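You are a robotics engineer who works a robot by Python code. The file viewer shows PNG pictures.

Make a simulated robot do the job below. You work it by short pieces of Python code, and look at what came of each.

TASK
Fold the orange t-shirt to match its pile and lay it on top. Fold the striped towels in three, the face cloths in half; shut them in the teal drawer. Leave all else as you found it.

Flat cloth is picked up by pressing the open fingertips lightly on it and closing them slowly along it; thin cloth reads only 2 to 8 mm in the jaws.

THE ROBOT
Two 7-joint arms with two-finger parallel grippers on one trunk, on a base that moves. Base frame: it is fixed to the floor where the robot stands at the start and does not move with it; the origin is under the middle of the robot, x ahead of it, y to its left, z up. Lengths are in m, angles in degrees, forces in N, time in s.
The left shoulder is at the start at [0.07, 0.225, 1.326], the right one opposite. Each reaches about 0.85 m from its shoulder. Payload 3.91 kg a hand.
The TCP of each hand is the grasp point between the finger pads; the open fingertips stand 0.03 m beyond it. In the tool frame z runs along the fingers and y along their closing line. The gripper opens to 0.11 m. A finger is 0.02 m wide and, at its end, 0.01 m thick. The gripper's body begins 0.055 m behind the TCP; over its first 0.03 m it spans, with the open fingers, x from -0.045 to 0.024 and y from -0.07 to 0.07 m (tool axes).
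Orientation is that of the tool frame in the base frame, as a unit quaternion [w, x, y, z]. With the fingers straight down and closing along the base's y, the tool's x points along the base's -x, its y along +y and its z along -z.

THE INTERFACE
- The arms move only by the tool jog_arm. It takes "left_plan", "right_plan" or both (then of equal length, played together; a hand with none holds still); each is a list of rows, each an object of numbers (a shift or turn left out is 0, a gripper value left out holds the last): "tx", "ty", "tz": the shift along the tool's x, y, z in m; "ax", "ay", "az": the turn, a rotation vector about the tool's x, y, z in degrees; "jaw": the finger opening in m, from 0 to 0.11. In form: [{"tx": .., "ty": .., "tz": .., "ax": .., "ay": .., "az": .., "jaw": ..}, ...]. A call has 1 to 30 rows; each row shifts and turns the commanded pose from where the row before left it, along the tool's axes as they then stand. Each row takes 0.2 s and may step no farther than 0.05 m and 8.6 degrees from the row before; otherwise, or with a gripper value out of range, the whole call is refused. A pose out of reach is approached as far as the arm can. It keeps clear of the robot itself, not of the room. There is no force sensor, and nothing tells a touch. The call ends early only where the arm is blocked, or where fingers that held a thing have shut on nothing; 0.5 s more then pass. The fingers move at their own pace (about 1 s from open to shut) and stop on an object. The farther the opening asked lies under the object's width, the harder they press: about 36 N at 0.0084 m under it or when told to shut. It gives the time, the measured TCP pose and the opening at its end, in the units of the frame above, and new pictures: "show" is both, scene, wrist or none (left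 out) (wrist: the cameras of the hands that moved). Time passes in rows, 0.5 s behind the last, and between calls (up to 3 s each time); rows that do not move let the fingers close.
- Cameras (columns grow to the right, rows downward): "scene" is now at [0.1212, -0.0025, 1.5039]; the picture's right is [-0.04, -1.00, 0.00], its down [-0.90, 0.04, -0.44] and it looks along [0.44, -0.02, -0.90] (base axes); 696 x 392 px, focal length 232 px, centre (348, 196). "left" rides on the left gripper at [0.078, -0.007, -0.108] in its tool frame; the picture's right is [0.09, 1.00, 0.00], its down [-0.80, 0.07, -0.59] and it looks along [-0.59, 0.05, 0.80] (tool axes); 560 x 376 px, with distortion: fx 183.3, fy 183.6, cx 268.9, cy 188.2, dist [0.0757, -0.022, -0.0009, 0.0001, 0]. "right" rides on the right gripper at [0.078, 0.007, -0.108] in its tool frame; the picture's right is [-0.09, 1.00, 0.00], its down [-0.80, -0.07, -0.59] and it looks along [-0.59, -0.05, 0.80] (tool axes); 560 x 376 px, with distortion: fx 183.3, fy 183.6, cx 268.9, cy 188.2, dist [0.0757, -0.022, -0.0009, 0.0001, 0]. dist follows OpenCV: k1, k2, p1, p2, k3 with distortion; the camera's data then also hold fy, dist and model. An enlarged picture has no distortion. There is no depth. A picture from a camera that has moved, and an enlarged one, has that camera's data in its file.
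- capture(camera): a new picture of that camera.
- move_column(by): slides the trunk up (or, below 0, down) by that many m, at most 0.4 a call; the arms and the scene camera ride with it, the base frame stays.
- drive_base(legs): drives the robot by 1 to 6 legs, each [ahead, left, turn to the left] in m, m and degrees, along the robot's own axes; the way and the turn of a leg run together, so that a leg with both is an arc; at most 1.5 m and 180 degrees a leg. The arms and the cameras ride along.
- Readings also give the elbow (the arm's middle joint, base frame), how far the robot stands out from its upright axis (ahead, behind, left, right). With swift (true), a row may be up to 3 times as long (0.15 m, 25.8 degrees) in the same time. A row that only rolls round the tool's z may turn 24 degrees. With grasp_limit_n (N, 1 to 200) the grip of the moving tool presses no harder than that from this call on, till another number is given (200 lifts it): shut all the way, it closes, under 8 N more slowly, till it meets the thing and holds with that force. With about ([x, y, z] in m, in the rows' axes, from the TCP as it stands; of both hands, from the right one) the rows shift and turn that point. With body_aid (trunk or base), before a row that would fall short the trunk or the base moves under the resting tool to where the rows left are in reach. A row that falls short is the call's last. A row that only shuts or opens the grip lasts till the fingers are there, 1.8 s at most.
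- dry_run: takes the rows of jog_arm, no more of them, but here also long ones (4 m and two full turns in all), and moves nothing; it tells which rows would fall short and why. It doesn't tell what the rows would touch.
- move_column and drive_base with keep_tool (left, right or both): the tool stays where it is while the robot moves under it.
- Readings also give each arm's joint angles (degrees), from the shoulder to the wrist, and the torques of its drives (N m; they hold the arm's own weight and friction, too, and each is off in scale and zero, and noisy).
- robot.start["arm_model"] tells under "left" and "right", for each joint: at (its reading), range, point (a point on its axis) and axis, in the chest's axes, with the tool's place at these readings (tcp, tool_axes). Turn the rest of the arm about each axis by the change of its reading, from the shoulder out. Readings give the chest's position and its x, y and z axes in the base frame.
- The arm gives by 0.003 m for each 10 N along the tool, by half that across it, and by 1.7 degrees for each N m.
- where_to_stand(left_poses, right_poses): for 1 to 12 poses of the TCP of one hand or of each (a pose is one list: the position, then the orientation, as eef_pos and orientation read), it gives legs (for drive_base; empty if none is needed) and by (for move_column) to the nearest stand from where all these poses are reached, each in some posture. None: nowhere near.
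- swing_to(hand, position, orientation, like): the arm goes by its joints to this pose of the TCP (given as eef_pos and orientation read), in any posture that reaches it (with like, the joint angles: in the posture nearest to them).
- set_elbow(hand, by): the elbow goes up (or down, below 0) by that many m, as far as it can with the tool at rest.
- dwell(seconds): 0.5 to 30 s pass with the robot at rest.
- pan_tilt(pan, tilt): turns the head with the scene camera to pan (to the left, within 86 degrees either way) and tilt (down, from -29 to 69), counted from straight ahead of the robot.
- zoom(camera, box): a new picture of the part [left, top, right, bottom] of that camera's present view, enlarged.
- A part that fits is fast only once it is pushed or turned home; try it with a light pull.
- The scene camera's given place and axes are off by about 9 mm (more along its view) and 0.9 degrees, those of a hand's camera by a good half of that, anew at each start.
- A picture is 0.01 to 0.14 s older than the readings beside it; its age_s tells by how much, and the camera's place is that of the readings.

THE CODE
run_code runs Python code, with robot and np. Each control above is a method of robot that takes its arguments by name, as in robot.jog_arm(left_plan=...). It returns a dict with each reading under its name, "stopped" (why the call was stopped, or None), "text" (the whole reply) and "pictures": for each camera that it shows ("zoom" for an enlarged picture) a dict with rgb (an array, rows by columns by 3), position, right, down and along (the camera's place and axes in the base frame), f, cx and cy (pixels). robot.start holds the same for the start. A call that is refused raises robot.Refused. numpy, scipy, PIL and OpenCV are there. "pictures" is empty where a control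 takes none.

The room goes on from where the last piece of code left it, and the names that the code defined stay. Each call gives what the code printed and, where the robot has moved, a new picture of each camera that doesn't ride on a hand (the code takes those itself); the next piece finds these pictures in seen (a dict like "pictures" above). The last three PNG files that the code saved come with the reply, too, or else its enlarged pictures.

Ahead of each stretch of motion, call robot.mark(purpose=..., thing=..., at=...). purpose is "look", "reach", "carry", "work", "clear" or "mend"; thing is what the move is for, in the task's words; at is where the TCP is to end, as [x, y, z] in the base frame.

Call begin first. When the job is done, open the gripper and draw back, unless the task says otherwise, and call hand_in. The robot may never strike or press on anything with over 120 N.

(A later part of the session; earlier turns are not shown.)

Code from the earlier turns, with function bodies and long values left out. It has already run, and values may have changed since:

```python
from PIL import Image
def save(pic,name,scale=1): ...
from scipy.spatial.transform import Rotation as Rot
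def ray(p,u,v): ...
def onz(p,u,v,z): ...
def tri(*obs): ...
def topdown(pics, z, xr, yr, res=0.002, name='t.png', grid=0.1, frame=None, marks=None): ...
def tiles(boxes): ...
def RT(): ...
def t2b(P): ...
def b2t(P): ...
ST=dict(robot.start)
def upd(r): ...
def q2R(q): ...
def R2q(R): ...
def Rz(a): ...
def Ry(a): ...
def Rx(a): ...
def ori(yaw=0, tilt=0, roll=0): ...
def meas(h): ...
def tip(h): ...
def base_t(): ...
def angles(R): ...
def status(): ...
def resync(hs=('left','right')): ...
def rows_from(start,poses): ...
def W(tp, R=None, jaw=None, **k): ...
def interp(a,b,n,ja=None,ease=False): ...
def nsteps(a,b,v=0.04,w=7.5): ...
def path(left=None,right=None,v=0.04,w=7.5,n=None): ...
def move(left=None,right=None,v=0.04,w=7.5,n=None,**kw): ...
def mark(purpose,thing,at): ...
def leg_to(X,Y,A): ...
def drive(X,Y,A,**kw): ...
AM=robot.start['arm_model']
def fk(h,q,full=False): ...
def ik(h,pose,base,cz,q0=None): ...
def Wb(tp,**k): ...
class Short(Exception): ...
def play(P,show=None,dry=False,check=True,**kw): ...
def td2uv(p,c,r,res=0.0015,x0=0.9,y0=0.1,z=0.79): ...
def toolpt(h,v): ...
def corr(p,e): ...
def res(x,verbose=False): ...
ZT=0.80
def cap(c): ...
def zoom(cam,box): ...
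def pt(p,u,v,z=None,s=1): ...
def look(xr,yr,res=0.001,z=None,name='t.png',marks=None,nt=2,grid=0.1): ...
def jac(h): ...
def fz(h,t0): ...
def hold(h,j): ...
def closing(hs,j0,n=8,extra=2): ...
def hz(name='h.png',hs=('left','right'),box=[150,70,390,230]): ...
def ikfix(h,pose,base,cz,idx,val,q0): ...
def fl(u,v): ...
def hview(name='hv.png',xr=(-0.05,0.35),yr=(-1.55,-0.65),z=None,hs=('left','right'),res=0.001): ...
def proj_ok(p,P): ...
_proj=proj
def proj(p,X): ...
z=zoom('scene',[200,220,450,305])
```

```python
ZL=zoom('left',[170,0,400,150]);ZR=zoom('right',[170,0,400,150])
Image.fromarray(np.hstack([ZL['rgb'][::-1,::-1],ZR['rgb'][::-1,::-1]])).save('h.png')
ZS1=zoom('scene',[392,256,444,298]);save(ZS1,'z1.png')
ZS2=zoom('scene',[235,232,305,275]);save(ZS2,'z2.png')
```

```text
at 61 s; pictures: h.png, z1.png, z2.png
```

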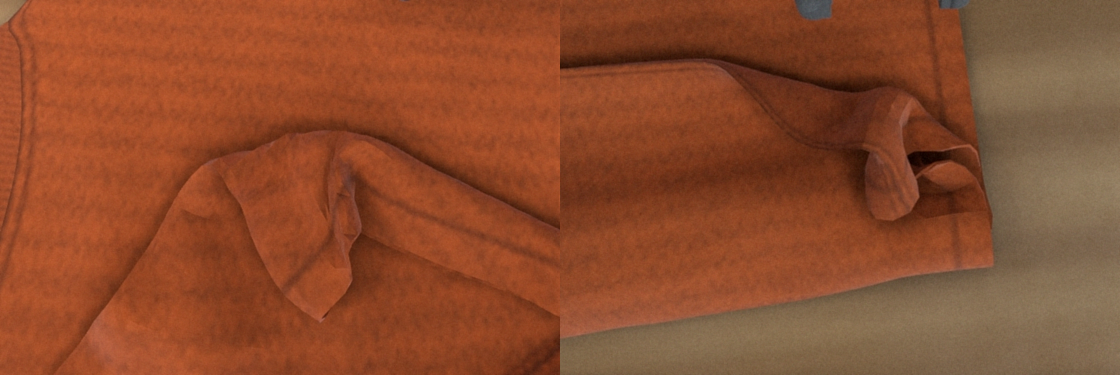

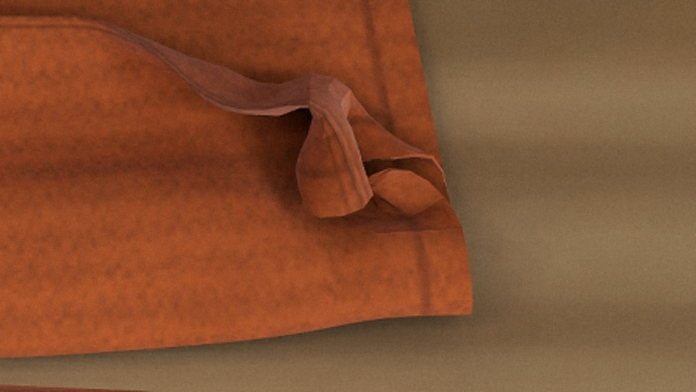

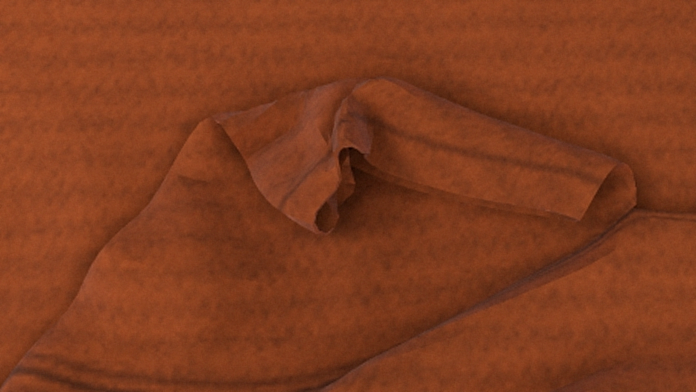

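```python
mark('mend','orange t-shirt',(0.28,-0.925,0.845))
P=path(left=[W((0.16,-0.925,0.858),tilt=5,jaw=0.02),W((0.145,-0.925,0.828),tilt=10),W((0.165,-0.925,0.813),tilt=10),W((0.275,-0.930,0.812),tilt=10),W((0.33,-0.93,0.86),tilt=5,yaw=-15)],
       right=[W((0.10,-1.402,0.862),tilt=0,jaw=0.02),W((0.084,-1.402,0.832),tilt=8),W((0.102,-1.402,0.815),tilt=10),W((0.195,-1.415,0.811),tilt=10),W((0.25,-1.42,0.86),tilt=5,yaw=15)],v=[0.04,0.025,0.02,0.018,0.035])
play(P);status()
z=zoom('scene',[200,220,450,305]);save(z,'z.png',2)
pics=look((0,0.7),(-1.6,-0.6),res=0.001)
```

```text
l tip [ 0.3303 -0.9296  0.8601] ypr [-14.9   5.2  -0.1] jaw 0.0205 q [79.5, 42.1, -118.2, 82.3, -49.3, -5.6, 116.5] tau [15.36, 1.37, 6.74, 0.44, 0.23, -0.04, 0.1]
r tip [ 0.2493 -1.4212  0.8612] ypr [15.1  5.   0.1] jaw 0.0198 q [75.9, 49.7, -115.3, 98.5, -50.7, -16.7, 119.4] tau [14.52, 1.89, 6.95, 1.61, 0.15, -0.13, -0.04]
base [-0.179 -1.178 -0.45 ] chest z 1.3759 t 65.2
at 65 s; pictures: scene, z.png, t.png
```

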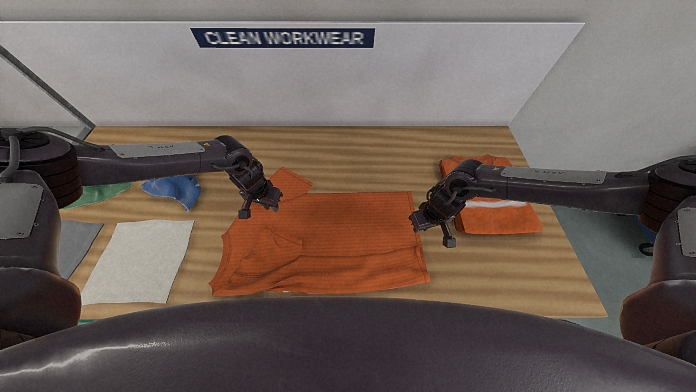

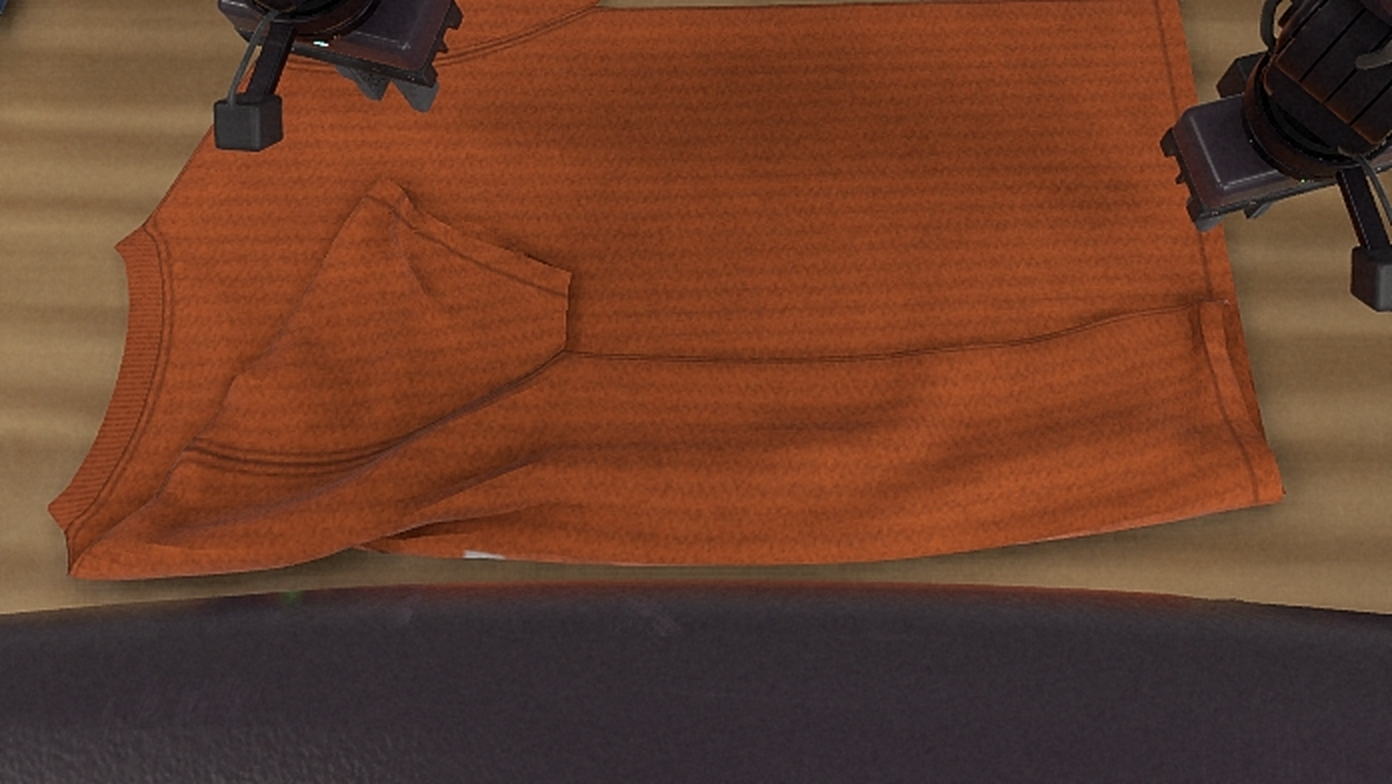

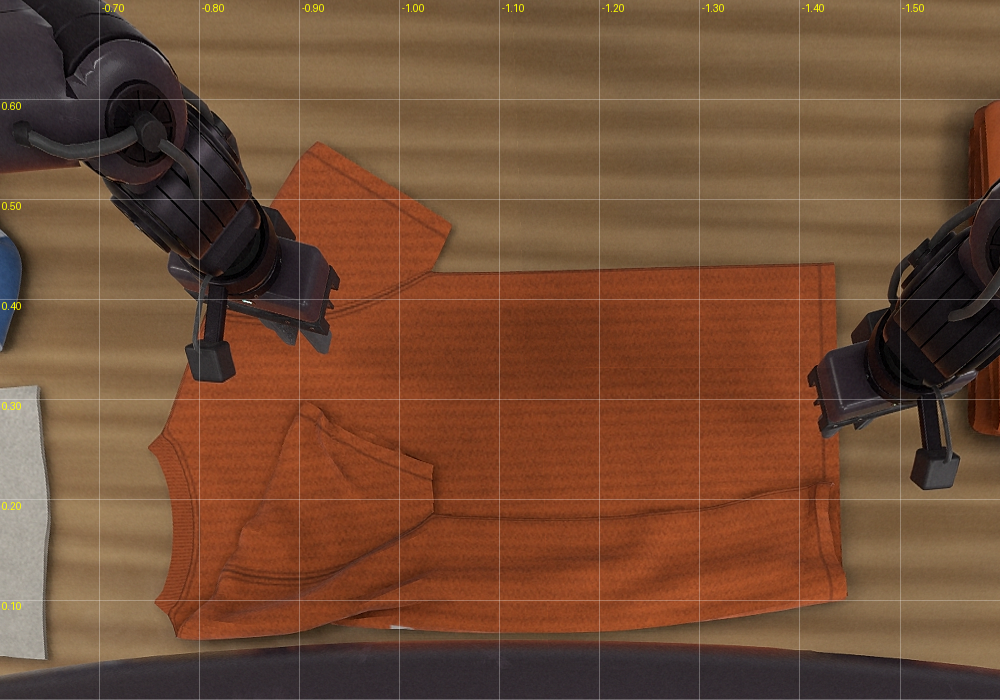

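```python
def oriw(yaw=0,tx=0,ty=0):
    # yaw the upright hand, then lean so the fingers point toward +X by tx and toward +Y by ty (table axes)
    return Ry(-tx)@Rx(ty)@ori(yaw=yaw)
def Ww(p,yaw=0,tx=0,ty=0,jaw=None): return W(p,R=oriw(yaw,tx,ty),jaw=jaw)
mark('reach','orange t-shirt',(0.527,-0.922,0.833))
drive(-0.07,-1.178,0)
gL=np.array([0.527,-0.922,0]);gR=np.array([0.414,-1.415,0])
P=path(left=Ww(gL+[0,0,0.83],-90,jaw=0.034),right=Ww(gR+[0,0,0.83],90,jaw=0.03),v=0.03,w=8.3)
play(P);status()
hview(xr=(0.25,0.65),z=ZT+0.003)
```

```text
base [-0.069 -1.181 -0.15 ]
l tip [ 0.527  -0.9226  0.8317] ypr [-89.8   0.1  -0.1] jaw 0.0343 q [74.1, 17.2, -124.7, 38.4, -51.7, 18.4, 33.0] tau [19.04, 1.19, 3.05, -2.57, -0.01, 0.07, 0.13]
r tip [ 0.4146 -1.4146  0.8305] ypr [90.   0.1 -0.3] jaw 0.0297 q [77.9, 34.6, -122.3, 78.1, -49.3, -2.7, 45.2] tau [16.57, 0.57, 6.49, -0.37, -0.03, -0.03, -0.07]
base [-0.069 -1.181 -0.15 ] chest z 1.3768 t 70.5
at 71 s; pictures: scene, hv.png
```

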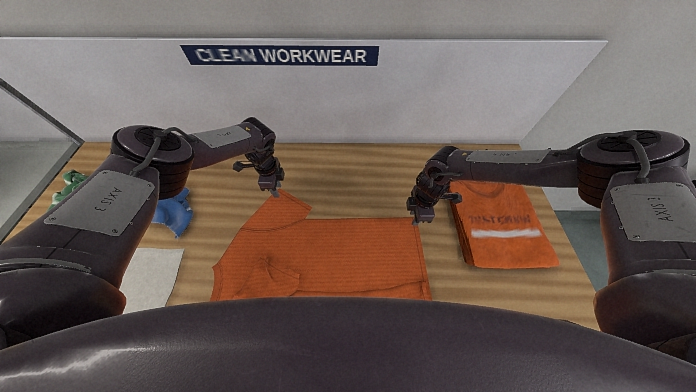

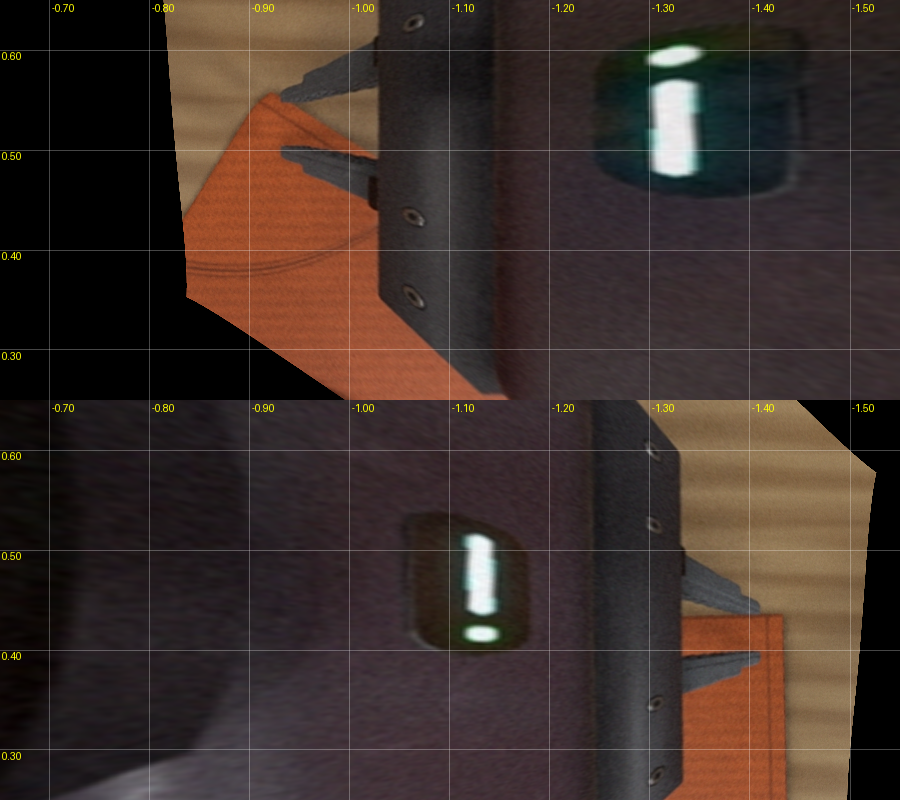

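```python
gL=np.array([0.528,-0.922,0]);gR=np.array([0.412,-1.416,0])
move(left=[Ww(gL+[0,0,0.808],-90),Ww(gL+[0,0,0.8005],-90)],right=[Ww(gR+[0,0,0.808],90),Ww(gR+[0,0,0.8005],90)],v=[0.015,0.005])
print(tip('left'),tip('right'))
play({'left':[hold('left',j) for j in(0.027,0.02,0.013,0)],'right':[hold('right',j) for j in(0.024,0.018,0.012,0)]},check=False)
status();hz()
```

```text
[ 0.529  -0.9228  0.8032] [ 0.4124 -1.4155  0.8025]
l tip [ 0.5288 -0.9228  0.8034] ypr [-89.8   0.2  -0. ] jaw 0.0043 q [68.2, 10.5, -128.0, 24.7, -49.0, 24.5, 31.5] tau [16.85, 0.97, 1.5, -2.7, 0.07, 0.03, 0.14]
r tip [ 0.4127 -1.4154  0.8025] ypr [90.   0.2 -0. ] jaw 0.0043 q [73.9, 32.0, -122.4, 72.6, -46.9, -2.0, 43.6] tau [15.77, 1.31, 5.25, -0.68, 0.15, -0.19, -0.04]
base [-0.069 -1.181 -0.15 ] chest z 1.3769 t 78.6
at 79 s; pictures: scene, h.png
```

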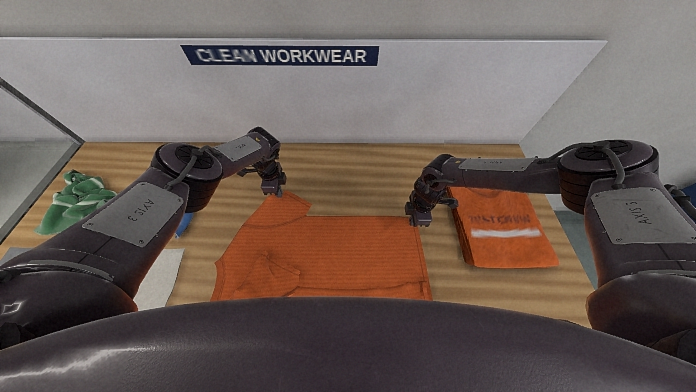

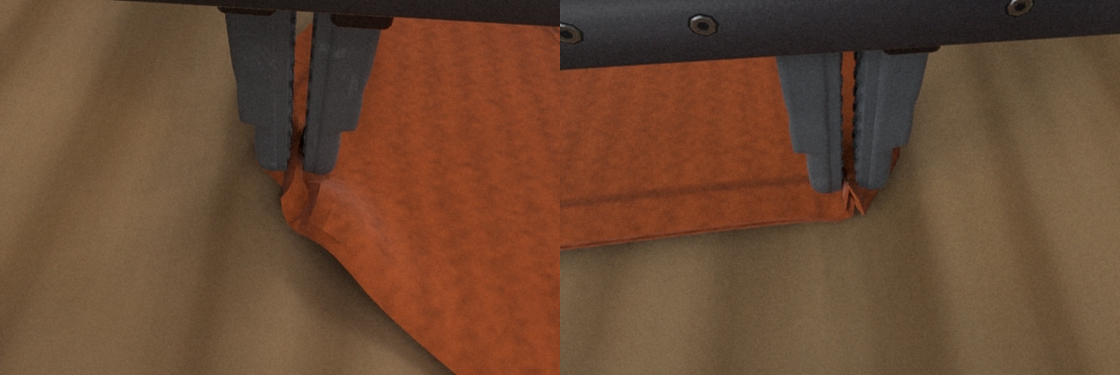

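```python
pics=look((0.15,0.65),(-1.6,-0.6),res=0.001)
def arc(x0,xm,x1,h,z1,n,z0=0.803):
    # half-ellipse from x0 to x1, top height h
    out=[]
    for i in range(1,n+1):
        a=np.pi*i/n;s=(1-np.cos(a))/2
        out.append((x0+(x1-x0)*s,z0+(z1-z0)*s+h*np.sin(a),s))
    return out
n=20
aL=arc(0.528,0,0.170,0.14,0.828,n);aR=arc(0.412,0,0.285,0.05,0.822,n)
def tl(i): return 45*np.clip((i+1-4)/(n-4),0,1)
P={'left':[Ww((x,-0.922,z),-90,tx=tl(i)) for i,(x,z,s) in enumerate(aL)],'right':[Ww((x,-1.416,z),90,tx=tl(i)) for i,(x,z,s) in enumerate(aR)]}
play(P,dry=True)
```

```text
20 rows: every row is in reach
at 79 s; pictures: scene, t.png
```

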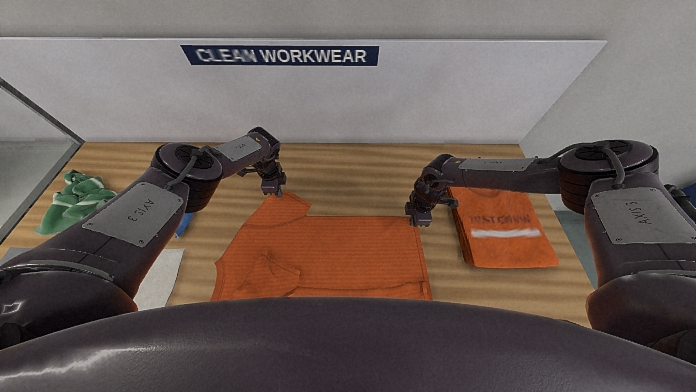

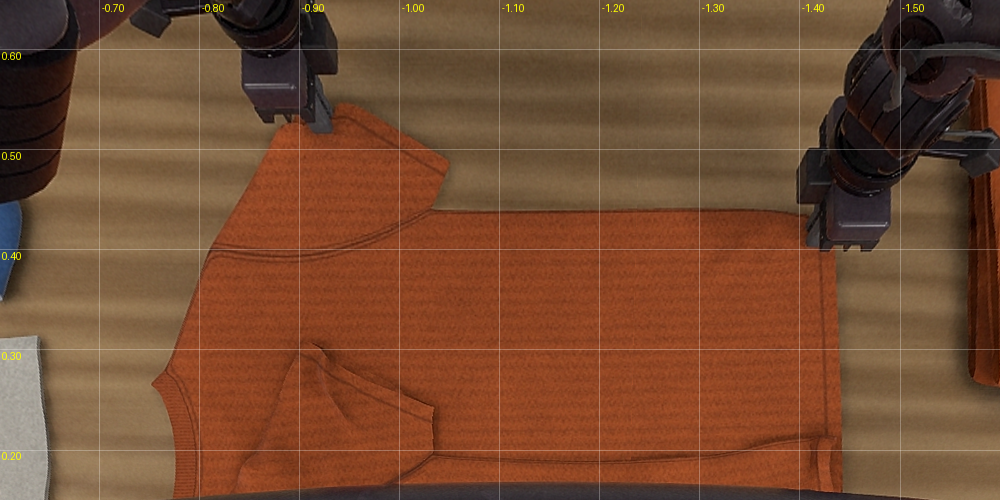

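```python
mark('work','orange t-shirt',(0.15,-0.922,0.85))
play(P);status()
pics=look((0.15,0.65),(-1.6,-0.6),res=0.001);hview(xr=(0.0,0.4));hz(box=[60,0,480,280])
```

```text
l tip [ 0.1703 -0.9222  0.8294] ypr [-89.8   0.   45. ] jaw 0.004 q [12.5, 60.3, -115.8, 108.8, 71.8, -32.3, -36.4] tau [1.33, 7.6, -0.11, 5.28, 1.01, 0.37, 0.12]
r tip [ 0.2852 -1.4151  0.8223] ypr [ 90.1  -0.  -45. ] jaw 0.002 q [46.4, 52.0, -135.2, 105.2, 54.3, -47.7, -14.8] tau [7.57, 4.7, 2.83, 3.94, 1.14, 0.12, -0.01]
base [-0.069 -1.181 -0.15 ] chest z 1.3768 t 83.7
at 84 s; pictures: scene, t.png, hv.png, h.png
```

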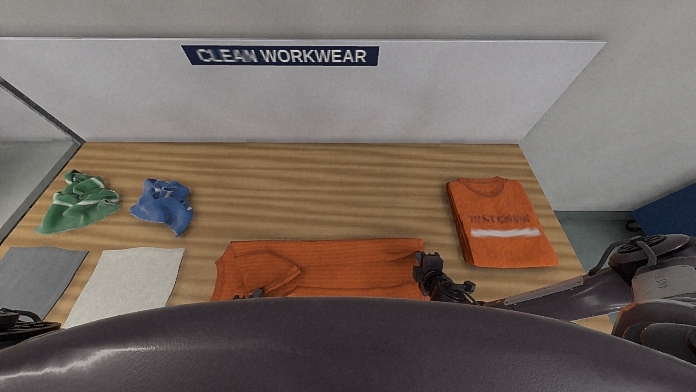

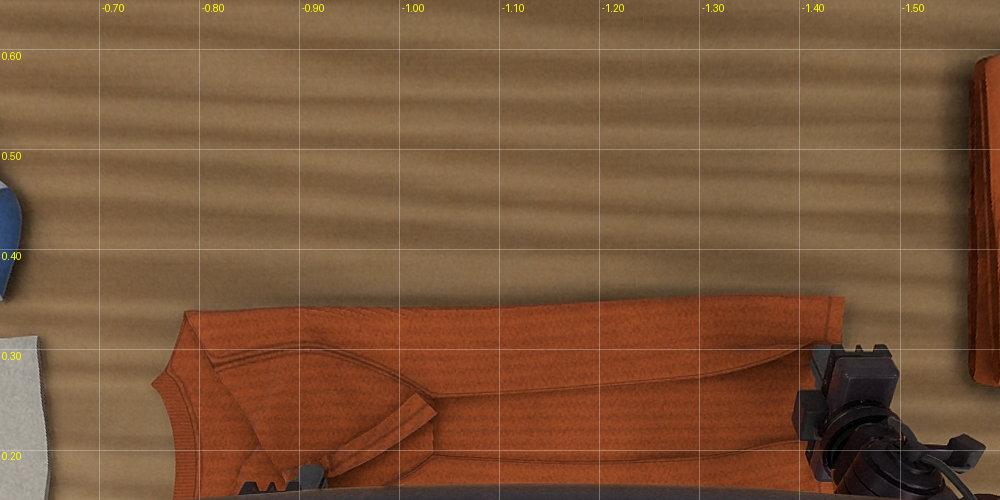

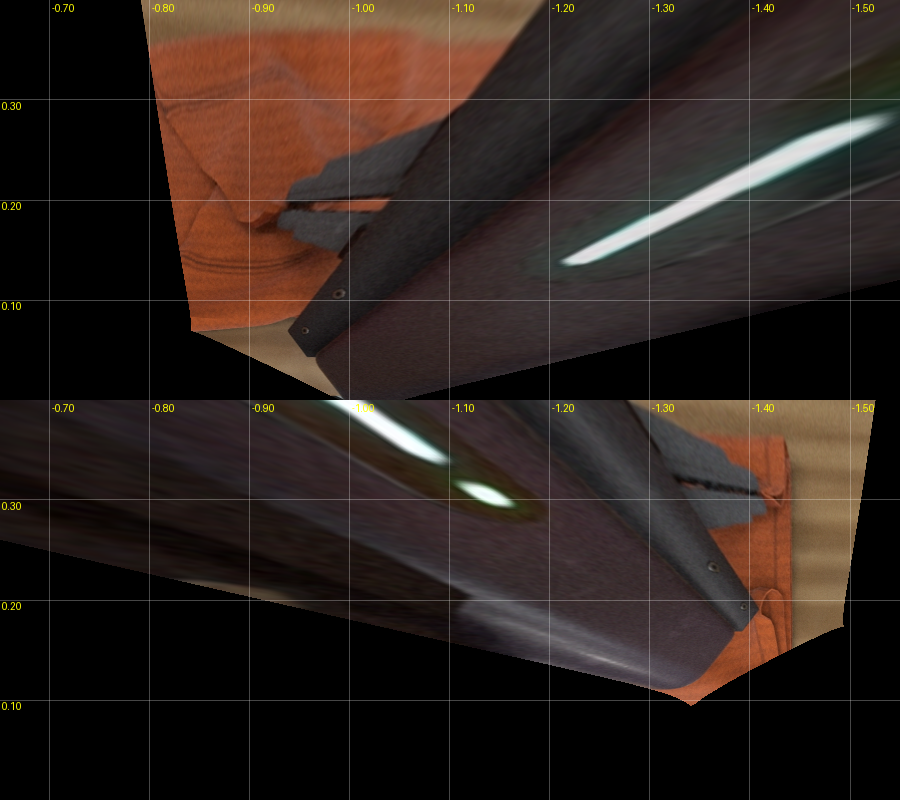

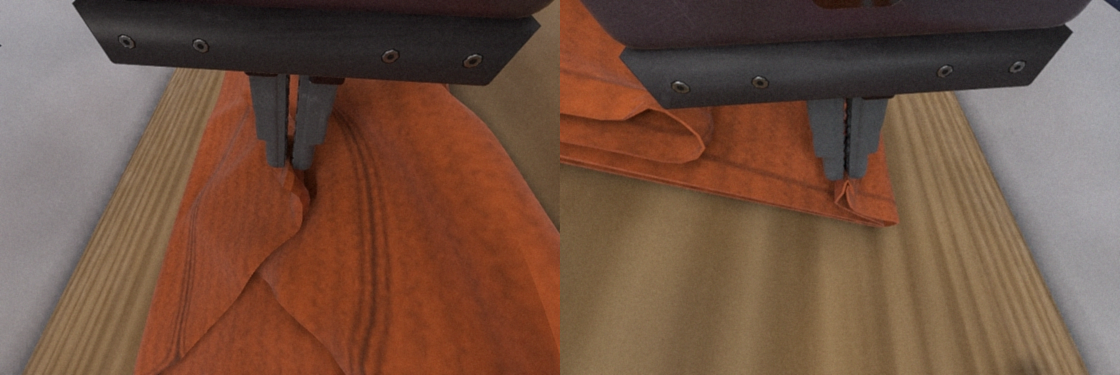

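```python
move(left=Ww((0.162,-0.922,0.826),-90,tx=45),right=Ww((0.280,-1.416,0.819),90,tx=45))
mark('clear','orange t-shirt',(0.12,-0.922,0.88))
move(left=Ww((0.160,-0.922,0.830),-90,tx=42,jaw=0.024),right=Ww((0.278,-1.416,0.823),90,tx=42,jaw=0.024),n=3)
status();hz()
pics=look((0.15,0.65),(-1.6,-0.6),res=0.001)
```

```text
l tip [ 0.1596 -0.9227  0.8311] ypr [-89.8   0.1  42.1] jaw 0.0238 q [12.7, 62.3, -116.1, 111.8, 69.7, -33.8, -36.6] tau [1.26, 7.54, -0.51, 5.55, 0.93, 0.46, 0.14]
r tip [ 0.2782 -1.4152  0.8226] ypr [ 90.  -0. -42.] jaw 0.0238 q [41.3, 56.7, -126.3, 108.2, 47.7, -46.5, -16.8] tau [6.92, 5.04, 2.81, 4.67, 1.13, 0.03, -0.13]
base [-0.069 -1.181 -0.15 ] chest z 1.3752 t 85.7
at 86 s; pictures: scene, h.png, t.png
```

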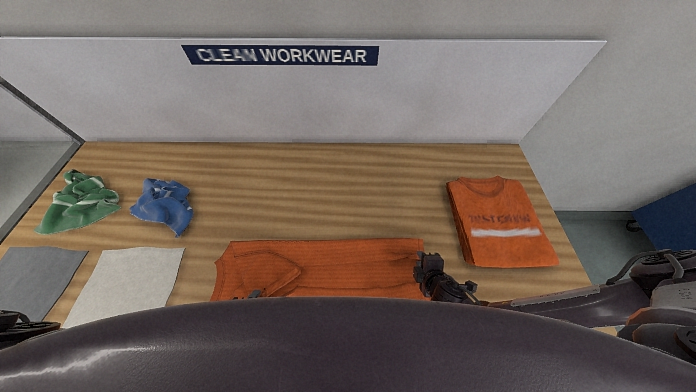

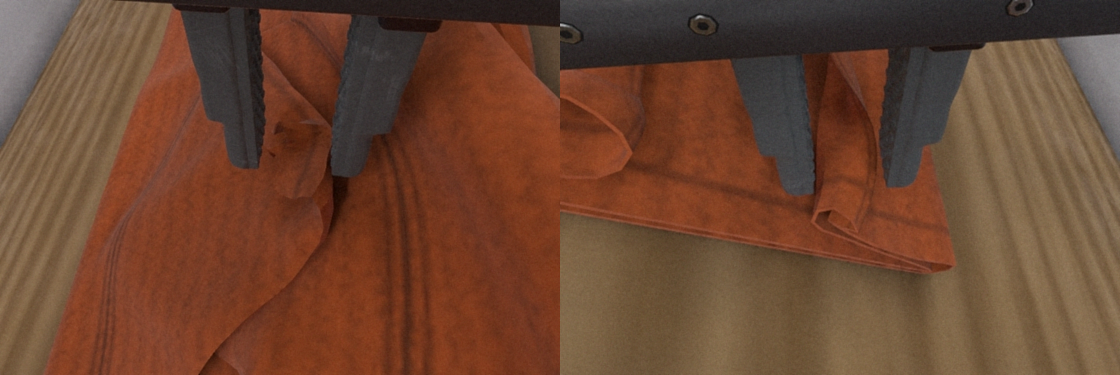

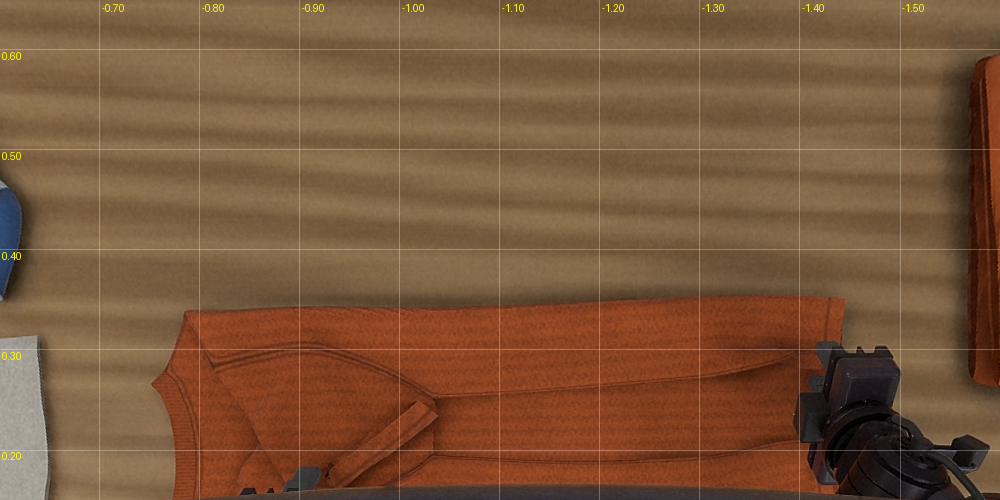

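```python
P=path(left=[Ww((0.160,-0.922,0.823),-90,tx=12),Ww((0.110,-0.922,0.821),-90,tx=0),Ww((0.095,-0.922,0.88),-90,tx=0)],
       right=[Ww((0.278,-1.416,0.816),90,tx=12),Ww((0.246,-1.416,0.814),90,tx=0),Ww((0.235,-1.416,0.88),90,tx=0)],v=[0.02,0.014,0.03],w=8)
play(P);status();hz(box=[60,0,480,280]);hview(xr=(0,0.4))
pics=look((0.15,0.65),(-1.6,-0.6),res=0.001)
```

```text
l tip [ 0.0951 -0.9227  0.8817] ypr [-89.7  -0.1   0.2] jaw 0.0238 q [31.2, 81.6, -93.4, 134.8, -40.9, -45.2, 32.7] tau [3.53, 6.96, 2.6, 5.17, -0.03, 0.02, 0.14]
r tip [ 0.2353 -1.4157  0.8801] ypr [90.  -0.  -0.2] jaw 0.0238 q [55.5, 62.4, -95.3, 117.8, -63.3, -30.2, 48.5] tau [9.8, 3.62, 6.11, 3.2, -0.05, -0.02, -0.1]
base [-0.069 -1.181 -0.15 ] chest z 1.3763 t 89.0
at 89 s; pictures: scene, h.png, hv.png, t.png
```

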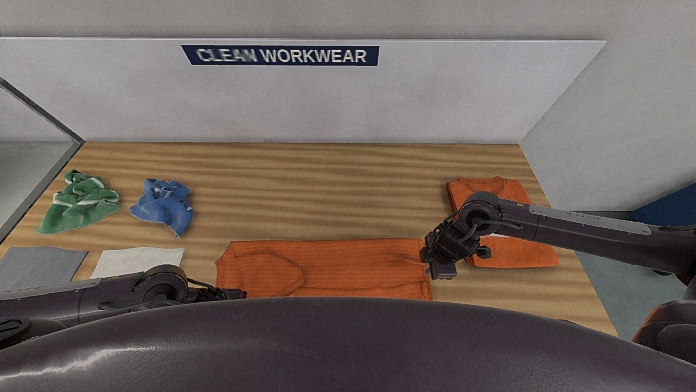

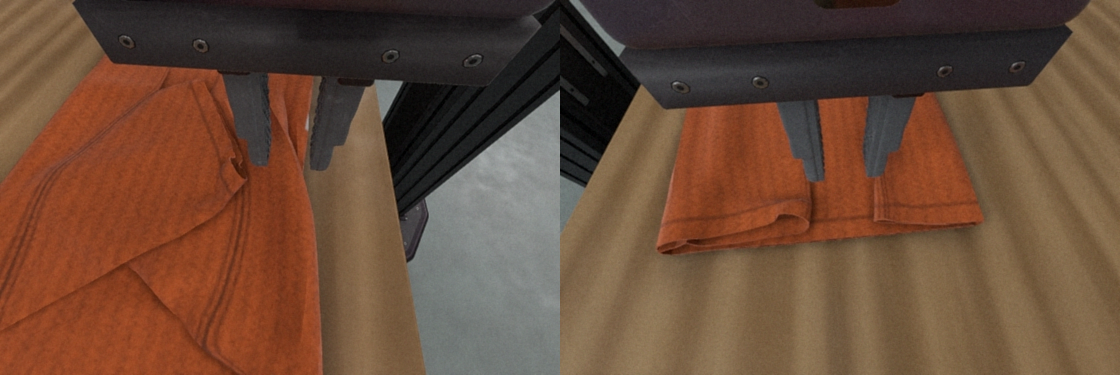

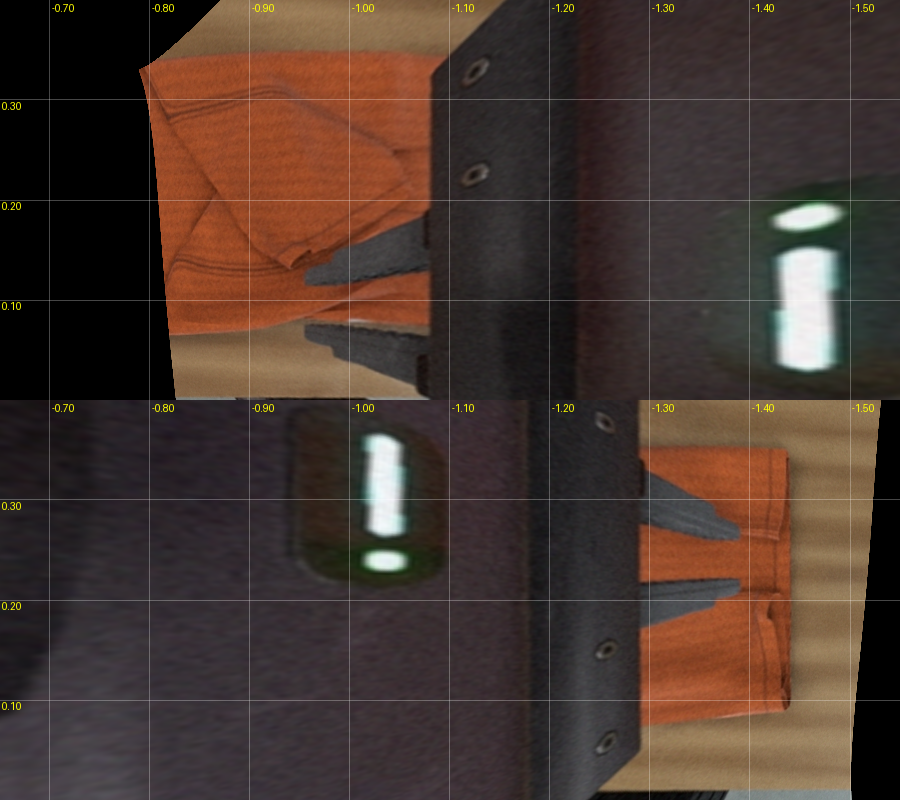

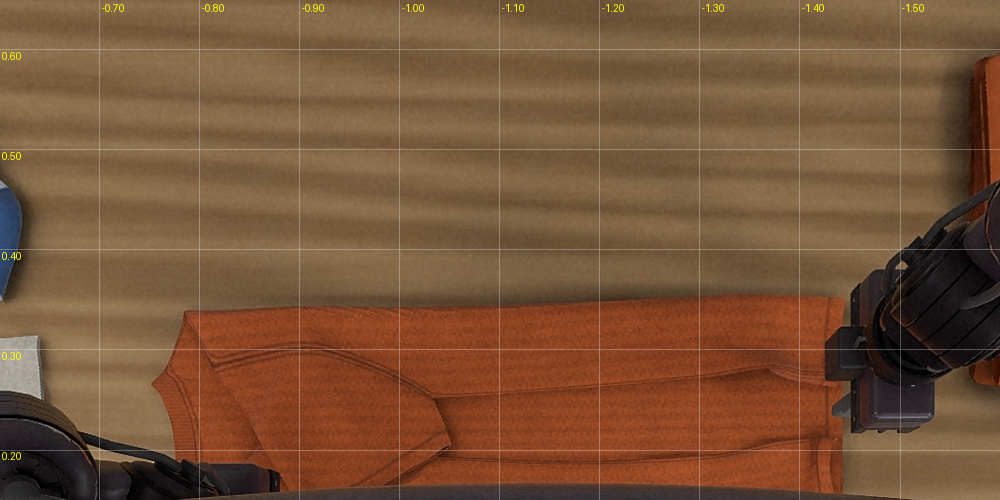

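```python
def fkfast_setup(h):
    m=AM[h];return np.array(m['axis'])/np.linalg.norm(m['axis'],axis=1)[:,None],np.array(m['point']),np.array(m['at']),np.array(m['tcp']),np.array(m['tool_axes']).T,np.array(m['range'])
FS={h:fkfast_setup(h) for h in AM}
def rod(a,t):
    K=np.array([[0,-a[2],a[1]],[a[2],0,-a[0]],[-a[1],a[0],0]]);return np.eye(3)+np.sin(t)*K+(1-np.cos(t))*K@K
def fk(h,q,full=False):
    ax,pt_,at,tcp,Rt,_=FS[h];R=np.eye(3);t=np.zeros(3);pts=[];axs=[]
    for i in range(7):
        pts.append(R@pt_[i]+t);axs.append(R@ax[i]);Ri=rod(ax[i],np.radians(q[i]-at[i]))
        t=t+R@(pt_[i]-Ri@pt_[i]);R=R@Ri
    return (R@tcp+t,R@Rt,np.array(pts),np.array(axs)) if full else (R@tcp+t,R@Rt)
def chest(base,cz):
    Rb=Rz(base[2]);return Rb,np.array([base[0],base[1],cz])+Rb@np.array([0.005,0,0])
def spheres(h,q):
    p,R,pts,axs=fk(h,q,True);S=[]
    for s in(0.33,0.66,1): S.append(np.r_[pts[1]+(pts[3]-pts[1])*s,0.06])
    for s in(0.25,0.5,0.75): S.append(np.r_[pts[3]+(pts[4]-pts[3])*s,0.045])
    S.append(np.r_[pts[4],0.055]);S.append(np.r_[pts[5],0.05])
    for v,r in(([0,0,-0.13],0.04),([-0.01,0.04,-0.085],0.038),([-0.01,-0.04,-0.085],0.038),([0.082,0,-0.112],0.026),([0,0,-0.02],0.022)): S.append(np.r_[p+R@np.array(v),r])
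    return np.array(S)
def selfclear(S):
    d=np.linalg.norm(S[9:12,None,:3]-S[None,3:7,:3],axis=2)-S[9:12,None,3]-S[None,3:7,3]
    lo=np.array([-0.2,-0.15,-0.17]);hi=np.array([0.15,0.15,0.15])
    b=np.linalg.norm(S[1:,:3]-np.clip(S[1:,:3],lo,hi),axis=1)-S[1:,3]
    lo=np.array([-0.2,-0.085,-1]);hi=np.array([-0.05,0.085,0])
    c=np.linalg.norm(S[:,:3]-np.clip(S[:,:3],lo,hi),axis=1)-S[:,3]
    return d.min(),min(b.min(),c.min())
def ik2(h,pose,base,cz,q0,it=40):
    Rb,o=chest(base,cz);p=Rb.T@(pose[0]-o);R=Rb.T@pose[1];rg=FS[h][5];q=np.array(q0,float)
    mid=rg.mean(1);half=(rg[:,1]-rg[:,0])/2
    for k in range(it):
        a,B,pts,axs=fk(h,q,True);e=np.r_[p-a,0.3*Rot.from_matrix(R@B.T).as_rotvec()]
        J=np.vstack([np.cross(axs,a-pts).T,0.3*axs.T])
        u=(q-mid)/half;w=np.clip(1.02-u**8,0.02,1)
        Jp=(w[:,None]*J.T)@np.linalg.inv((J*w)@J.T+1e-4*np.eye(6))
        g=-0.08*u**7*(k<it-8)
        dq=Jp@e+(np.eye(7)-Jp@J)@g;dq*=min(1,0.25/np.abs(dq).max())
        q=np.clip(q+np.degrees(dq),rg[:,0]+0.5,rg[:,1]-0.5)
        if k>10 and np.abs(dq).max()<2e-3: break
    a,B=fk(h,q);return q,np.linalg.norm(np.r_[p-a,0.3*Rot.from_matrix(R@B.T).as_rotvec()])
def simulate(seq,q0=None,verbose=True):
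    q={h:np.array((q0 or {}).get(h,ST[h+'_joint angles']),float) for h in AM};worst=[0,9,9,9]
    for base,cz,PL,PR in seq:
        out=[];S={};errs=[]
        for h,Pp in(('left',PL),('right',PR)):
            e=0
            if Pp is not None: q[h],e=ik2(h,Pp,base,cz,q[h])
            S[h]=spheres(h,q[h]);sc=selfclear(S[h]);errs.append(e)
            worst[0]=max(worst[0],e);worst[1]=min(worst[1],sc[0]);worst[2]=min(worst[2],sc[1])
            out.append('%s e%.3f self%.3f body%.2f'%(q[h].round(0).astype(int),e,*sc))
        d=(np.linalg.norm(S['left'][:,None,:3]-S['right'][None,:,:3],axis=2)-S['left'][:,None,3]-S['right'][None,:,3]).min();worst[3]=min(worst[3],d)
        if verbose: print(' | '.join(out),'arms%.3f'%d)
    return np.round(worst,3),q
print('known limit',selfclear(spheres('left',[-10.3,-7.4,8.0,109.1,-38.0,-99.6,28.5])))
def oh(yaw,tx=0,fl=0): return Rx(-fl)@Ry(-tx)@ori(yaw=yaw)   # lean toward +X by tx, then flip so fingers point toward -Y by fl
def Wh(p,yaw,tx=0,fl=0,jaw=None): return W(p,R=oh(yaw,tx,fl),jaw=jaw)
best=[]
q00={'left':[40,40,-60,80,-50,-40,-40],'right':[40,20,-50,70,-50,-40,20]}
for A_ in(-50,-65,-80):
  for txR in(0,25):
    for cz in(1.375,1.44):
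      for dY in (0.33,0.42):
        X_=-0.12;Y0=-1.418+dY;Y1=Y0+0.40
        seq=[((X_,Y0,A_),cz,Wh((0.32,y,z),180,0,f),Wh((0.122,y,z),0,txR,f)) for y,z,f in((-1.418,0.8,0),(-1.37,0.93,12),(-1.30,1.03,25))]
        seq+=[((X_,Y1,A_),cz,Wh((0.315,y,z),180,0,f),Wh((0.115,y,z),0,txR,f)) for y,z,f in((-0.90,1.03,25),(-0.84,0.93,35),(-0.80,0.835,42))]
        w,_=simulate(seq,q00,False);print(A_,txR,cz,dY,w)
```

```text
known limit (np.float64(-0.004727035888140878), np.float64(-0.0028741992666512922))
-50 0 1.375 0.33 [ 0.069 -0.026 -0.042  0.084]
-50 0 1.375 0.42 [ 0.033 -0.031 -0.033  0.041]
-50 0 1.44 0.33 [ 0.006 -0.023 -0.055  0.098]
-50 0 1.44 0.42 [ 0.038 -0.023 -0.04   0.034]
-50 25 1.375 0.33 [ 0.     0.004 -0.021  0.152]
-50 25 1.375 0.42 [ 0.     0.011 -0.033  0.078]
-50 25 1.44 0.33 [ 0.     0.006 -0.039  0.152]
-50 25 1.44 0.42 [ 0.038  0.018 -0.04   0.091]
-65 0 1.375 0.33 [ 0.041 -0.029 -0.06   0.091]
-65 0 1.375 0.42 [ 0.007 -0.032 -0.037  0.098]
-65 0 1.44 0.33 [ 0.055 -0.023 -0.056  0.098]
-65 0 1.44 0.42 [ 0.    -0.019 -0.056  0.098]
-65 25 1.375 0.33 [ 0.     0.006 -0.039  0.152]
-65 25 1.375 0.42 [0.    0.012 0.002 0.152]
-65 25 1.44 0.33 [ 0.     0.009 -0.06   0.152]
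-65 25 1.44 0.42 [ 0.     0.02  -0.018  0.152]
-80 0 1.375 0.33 [ 0.064 -0.031 -0.059  0.098]
-80 0 1.375 0.42 [ 0.059 -0.028 -0.06   0.098]
-80 0 1.44 0.33 [ 0.115 -0.021 -0.06   0.098]
-80 0 1.44 0.42 [ 0.156 -0.013 -0.059  0.098]
-80 25 1.375 0.33 [ 0.013  0.008 -0.05   0.152]
-80 25 1.375 0.42 [ 0.     0.016 -0.013  0.152]
-80 25 1.44 0.33 [ 0.     0.014 -0.05   0.152]
-80 25 1.44 0.42 [ 0.     0.021 -0.031  0.152]
at 89 s; pictures: none, as the robot has not moved
```

```python
X_,A_,Y0=-0.12,-65,-1.0
seq=[((X_,Y0,A_),1.375,Wh((0.32,y,z),180,0,f),Wh((0.122,y,z),0,25,f)) for y,z,f in((-1.418,0.8,0),(-1.37,0.93,12),(-1.30,1.03,25))]
seq+=[((X_,Y0+0.4,A_),1.375,Wh((0.315,y,z),180,0,f),Wh((0.115,y,z),0,25,f)) for y,z,f in((-0.90,1.03,25),(-0.84,0.93,35),(-0.80,0.835,42))]
print(simulate(seq)[0])
mark('reach','orange t-shirt',(0.32,-1.418,0.833))
drive(X_,Y0,A_);status()
P=path(left=[Wh((0.32,-1.40,0.865),180,jaw=0.04)],right=[Wh((0.122,-1.40,0.865),0,25,jaw=0.04)],v=0.04,w=8)
play(P,dry=True)
pics=look((0.0,0.65),(-1.95,-0.9),res=0.001)
```

```text
[ 59  18 -87  35 -62 -11 -12] e0.000 self0.085 body0.09 | [ 48  18 -88  68 -38 -20  56] e0.000 self0.084 body0.08 arms0.152
[ 62  52 -81  90 -64 -19   6] e0.000 self0.079 body0.16 | [ 52  23 -84 100 -52 -46  73] e0.000 self0.067 body0.10 arms0.152
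[ 60  80 -75 122 -56 -17   9] e0.000 self0.081 body0.21 | [  93   -2 -111  115  -72  -40  136] e0.000 self0.071 body0.05 arms0.152
[ 60  80 -75 123 -56 -18  10] e0.000 self0.080 body0.21 | [  94   -2 -112  117  -71  -40  137] e0.000 self0.071 body0.05 arms0.154
[ 41  88 -90 121  -9 -18 -16] e0.000 self0.080 body0.20 | [  74  -22 -126   98  -84  -57  152] e0.003 self0.060 body-0.00 arms0.154
[ 24  78 -96 105  20  -9 -27] e0.000 self0.087 body0.21 | [  47  -13 -127   82  -45  -85  100] e0.000 self0.023 body-0.00 arms0.154
[ 0.003  0.023 -0.005  0.152]
base [ -0.12   -1.001 -65.15 ]
l tip [ 0.1835 -1.0393  0.8814] ypr [-154.5   -0.2    0.2] jaw 0.0238 q [31.2, 81.5, -93.4, 134.7, -41.0, -45.2, 32.7] tau [2.86, 7.51, 2.03, 5.98, 0.07, -0.08, 0.11]
r tip [-0.2021 -1.3763  0.8793] ypr [25.4 -0.  -0.1] jaw 0.0238 q [55.4, 62.2, -95.3, 117.6, -63.2, -30.3, 48.5] tau [9.6, 4.46, 5.86, 3.62, -0.03, -0.16, 0.0]
base [ -0.12   -1.001 -65.15 ] chest z 1.3763 t 92.4
10 rows: every row is in reach
at 92 s; pictures: scene, t.png
```

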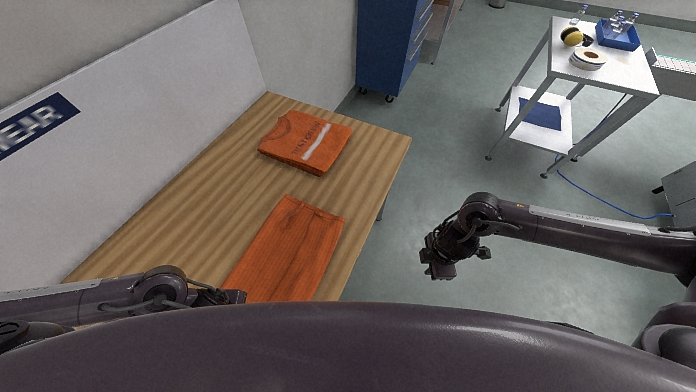

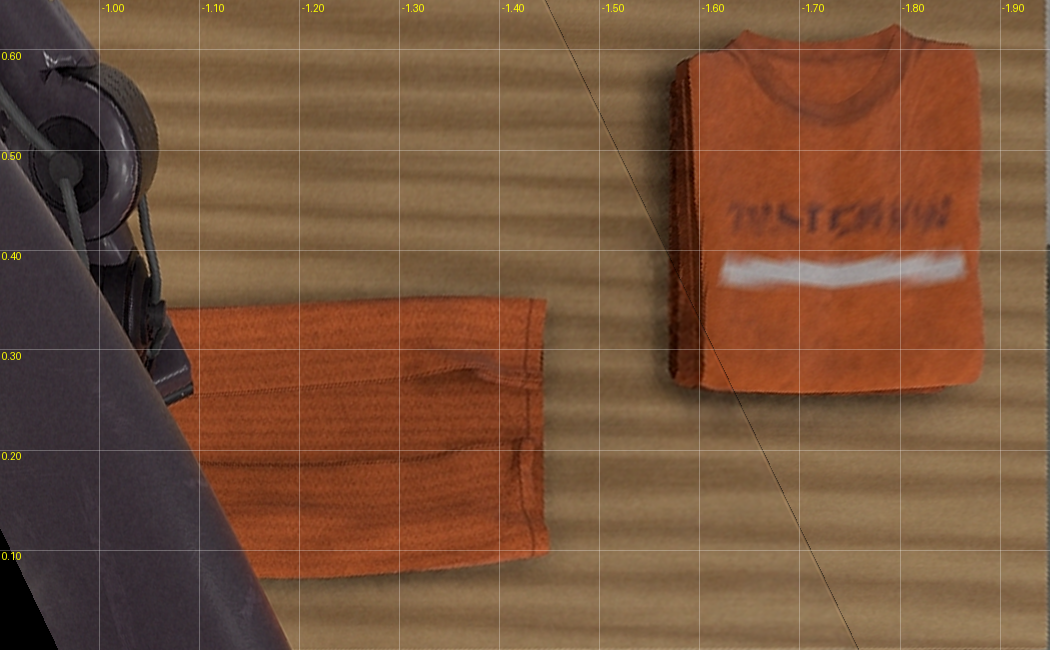

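```python
gL=np.array([0.318,-1.414,0]);gR=np.array([0.126,-1.414,0])
move(left=[Wh(gL+[0,0,0.84],180,jaw=0.04),Wh(gL+[0,0,0.815],180),Wh(gL+[0,0,0.804],180)],right=[Wh(gR+[0,0,0.84],0,25,jaw=0.04),Wh(gR+[0,0,0.817],0,25),Wh(gR+[0,0,0.807],0,25)],v=[0.04,0.015,0.006],w=8)
status();hz()
```

```text
l tip [ 0.3186 -1.4141  0.8055] ypr [-179.9   -0.2    0.1] jaw 0.0399 q [59.0, 21.1, -85.3, 40.7, -62.9, -13.3, -9.6] tau [15.69, 0.3, 3.96, 1.48, 0.0, 0.34, 0.09]
r tip [ 0.1265 -1.4132  0.809 ] ypr [ 0.3 25.2 -0.2] jaw 0.0399 q [48.3, 18.1, -87.4, 70.7, -38.4, -21.2, 56.8] tau [14.25, -0.86, 5.88, 3.83, 0.26, 0.1, 0.0]
base [ -0.12   -1.001 -65.15 ] chest z 1.3764 t 95.7
at 96 s; pictures: scene, h.png
```

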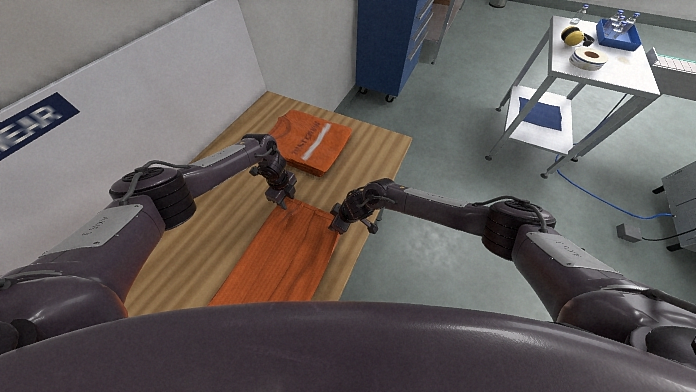

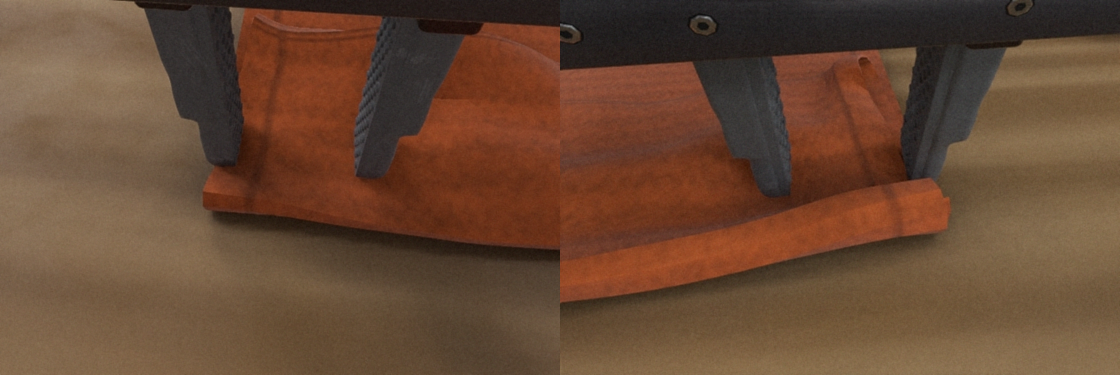

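```python
js=(0.033,0.026,0.019,0.013,0)
play({'left':[Wh(gL+[0,0,0.803],180,jaw=j) for j in js],'right':[Wh(gR+[0,0,0.806],0,25,jaw=j) for j in js]},check=False)
status();hz()
pics=look((0.0,0.5),(-1.65,-1.0),res=0.001)
```

```text
l tip [ 0.3182 -1.4144  0.805 ] ypr [180.    0.3  -0. ] jaw 0.0053 q [59.1, 20.7, -85.3, 39.9, -63.0, -12.7, -10.3] tau [15.42, 1.34, 3.35, 1.11, 0.2, -0.05, 0.14]
r tip [ 0.1268 -1.4129  0.8085] ypr [ 0.3 25.2  0. ] jaw 0.004 q [48.2, 18.0, -87.3, 70.5, -38.5, -21.1, 56.8] tau [13.76, -0.68, 5.68, 2.94, 0.31, -0.15, -0.06]
base [ -0.12   -1.001 -65.15 ] chest z 1.3762 t 103.4
at 103 s; pictures: scene, h.png, t.png
```

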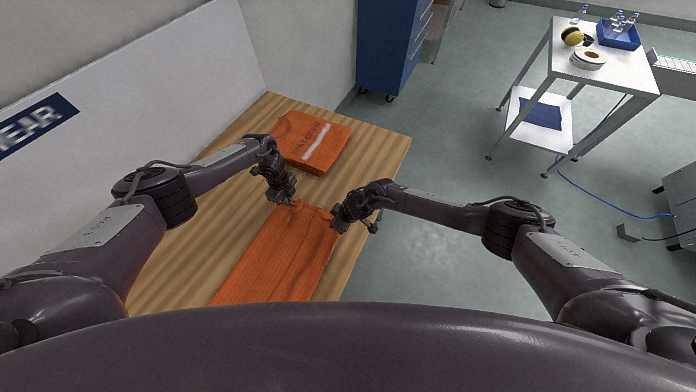

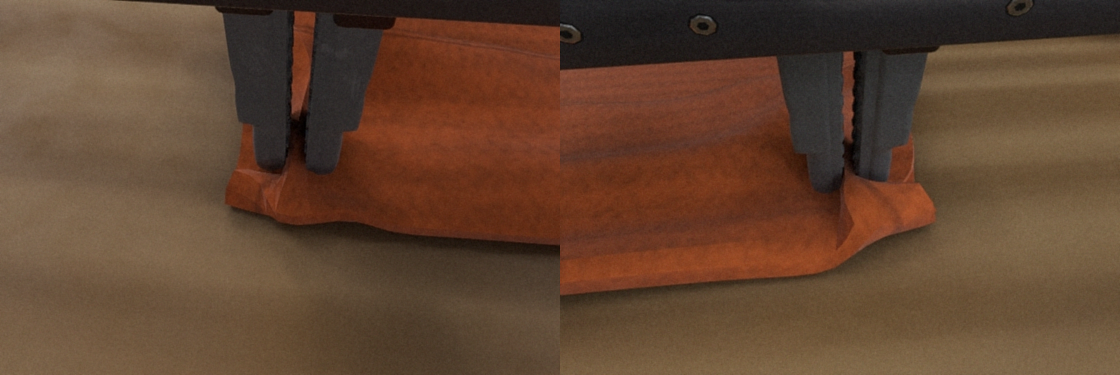

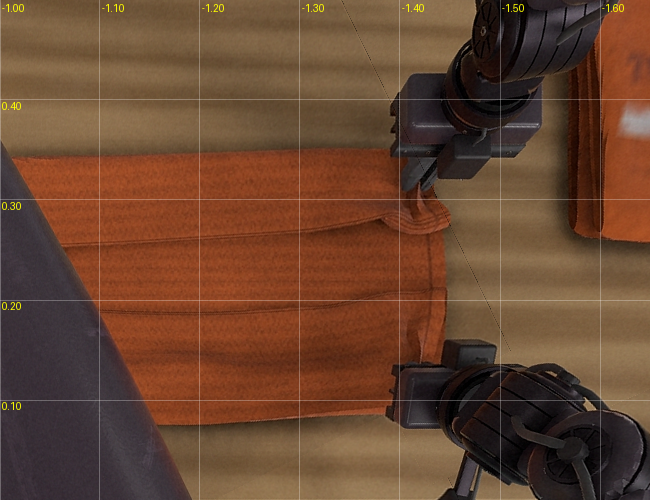

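```python
mark('work','orange t-shirt',(0.31,-0.80,0.86))
def both(pts,xl,xr,txR=25):
    return dict(left=[Wh((xl+dx,y,z),180,0,f) for y,z,f,dx in pts],right=[Wh((xr+dx,y,z+0.003),0,txR,f) for y,z,f,dx in pts])
move(**both([(-1.408,0.83,2,0),(-1.385,0.90,9,0)],0.318,0.126),v=[0.015,0.025])
status();hz(box=[60,0,480,280]);z=zoom('scene',[230,150,400,280]);save(z,'z.png',1.5)
```

```text
l tip [ 0.3188 -1.3838  0.8998] ypr [179.9  -0.    9. ] jaw 0.005 q [60.4, 45.3, -80.5, 81.4, -65.0, -19.3, 3.8] tau [16.03, 2.56, 7.79, 2.34, 0.28, -0.02, 0.1]
r tip [ 0.1271 -1.3835  0.9039] ypr [ 4.2 24.9 -9.6] jaw 0.004 q [52.2, 23.3, -85.4, 94.4, -47.2, -39.6, 68.8] tau [14.32, -1.73, 7.85, 4.31, 0.82, -0.02, -0.07]
base [ -0.12   -1.001 -65.15 ] chest z 1.3761 t 105.6
at 106 s; pictures: scene, h.png, z.png
```

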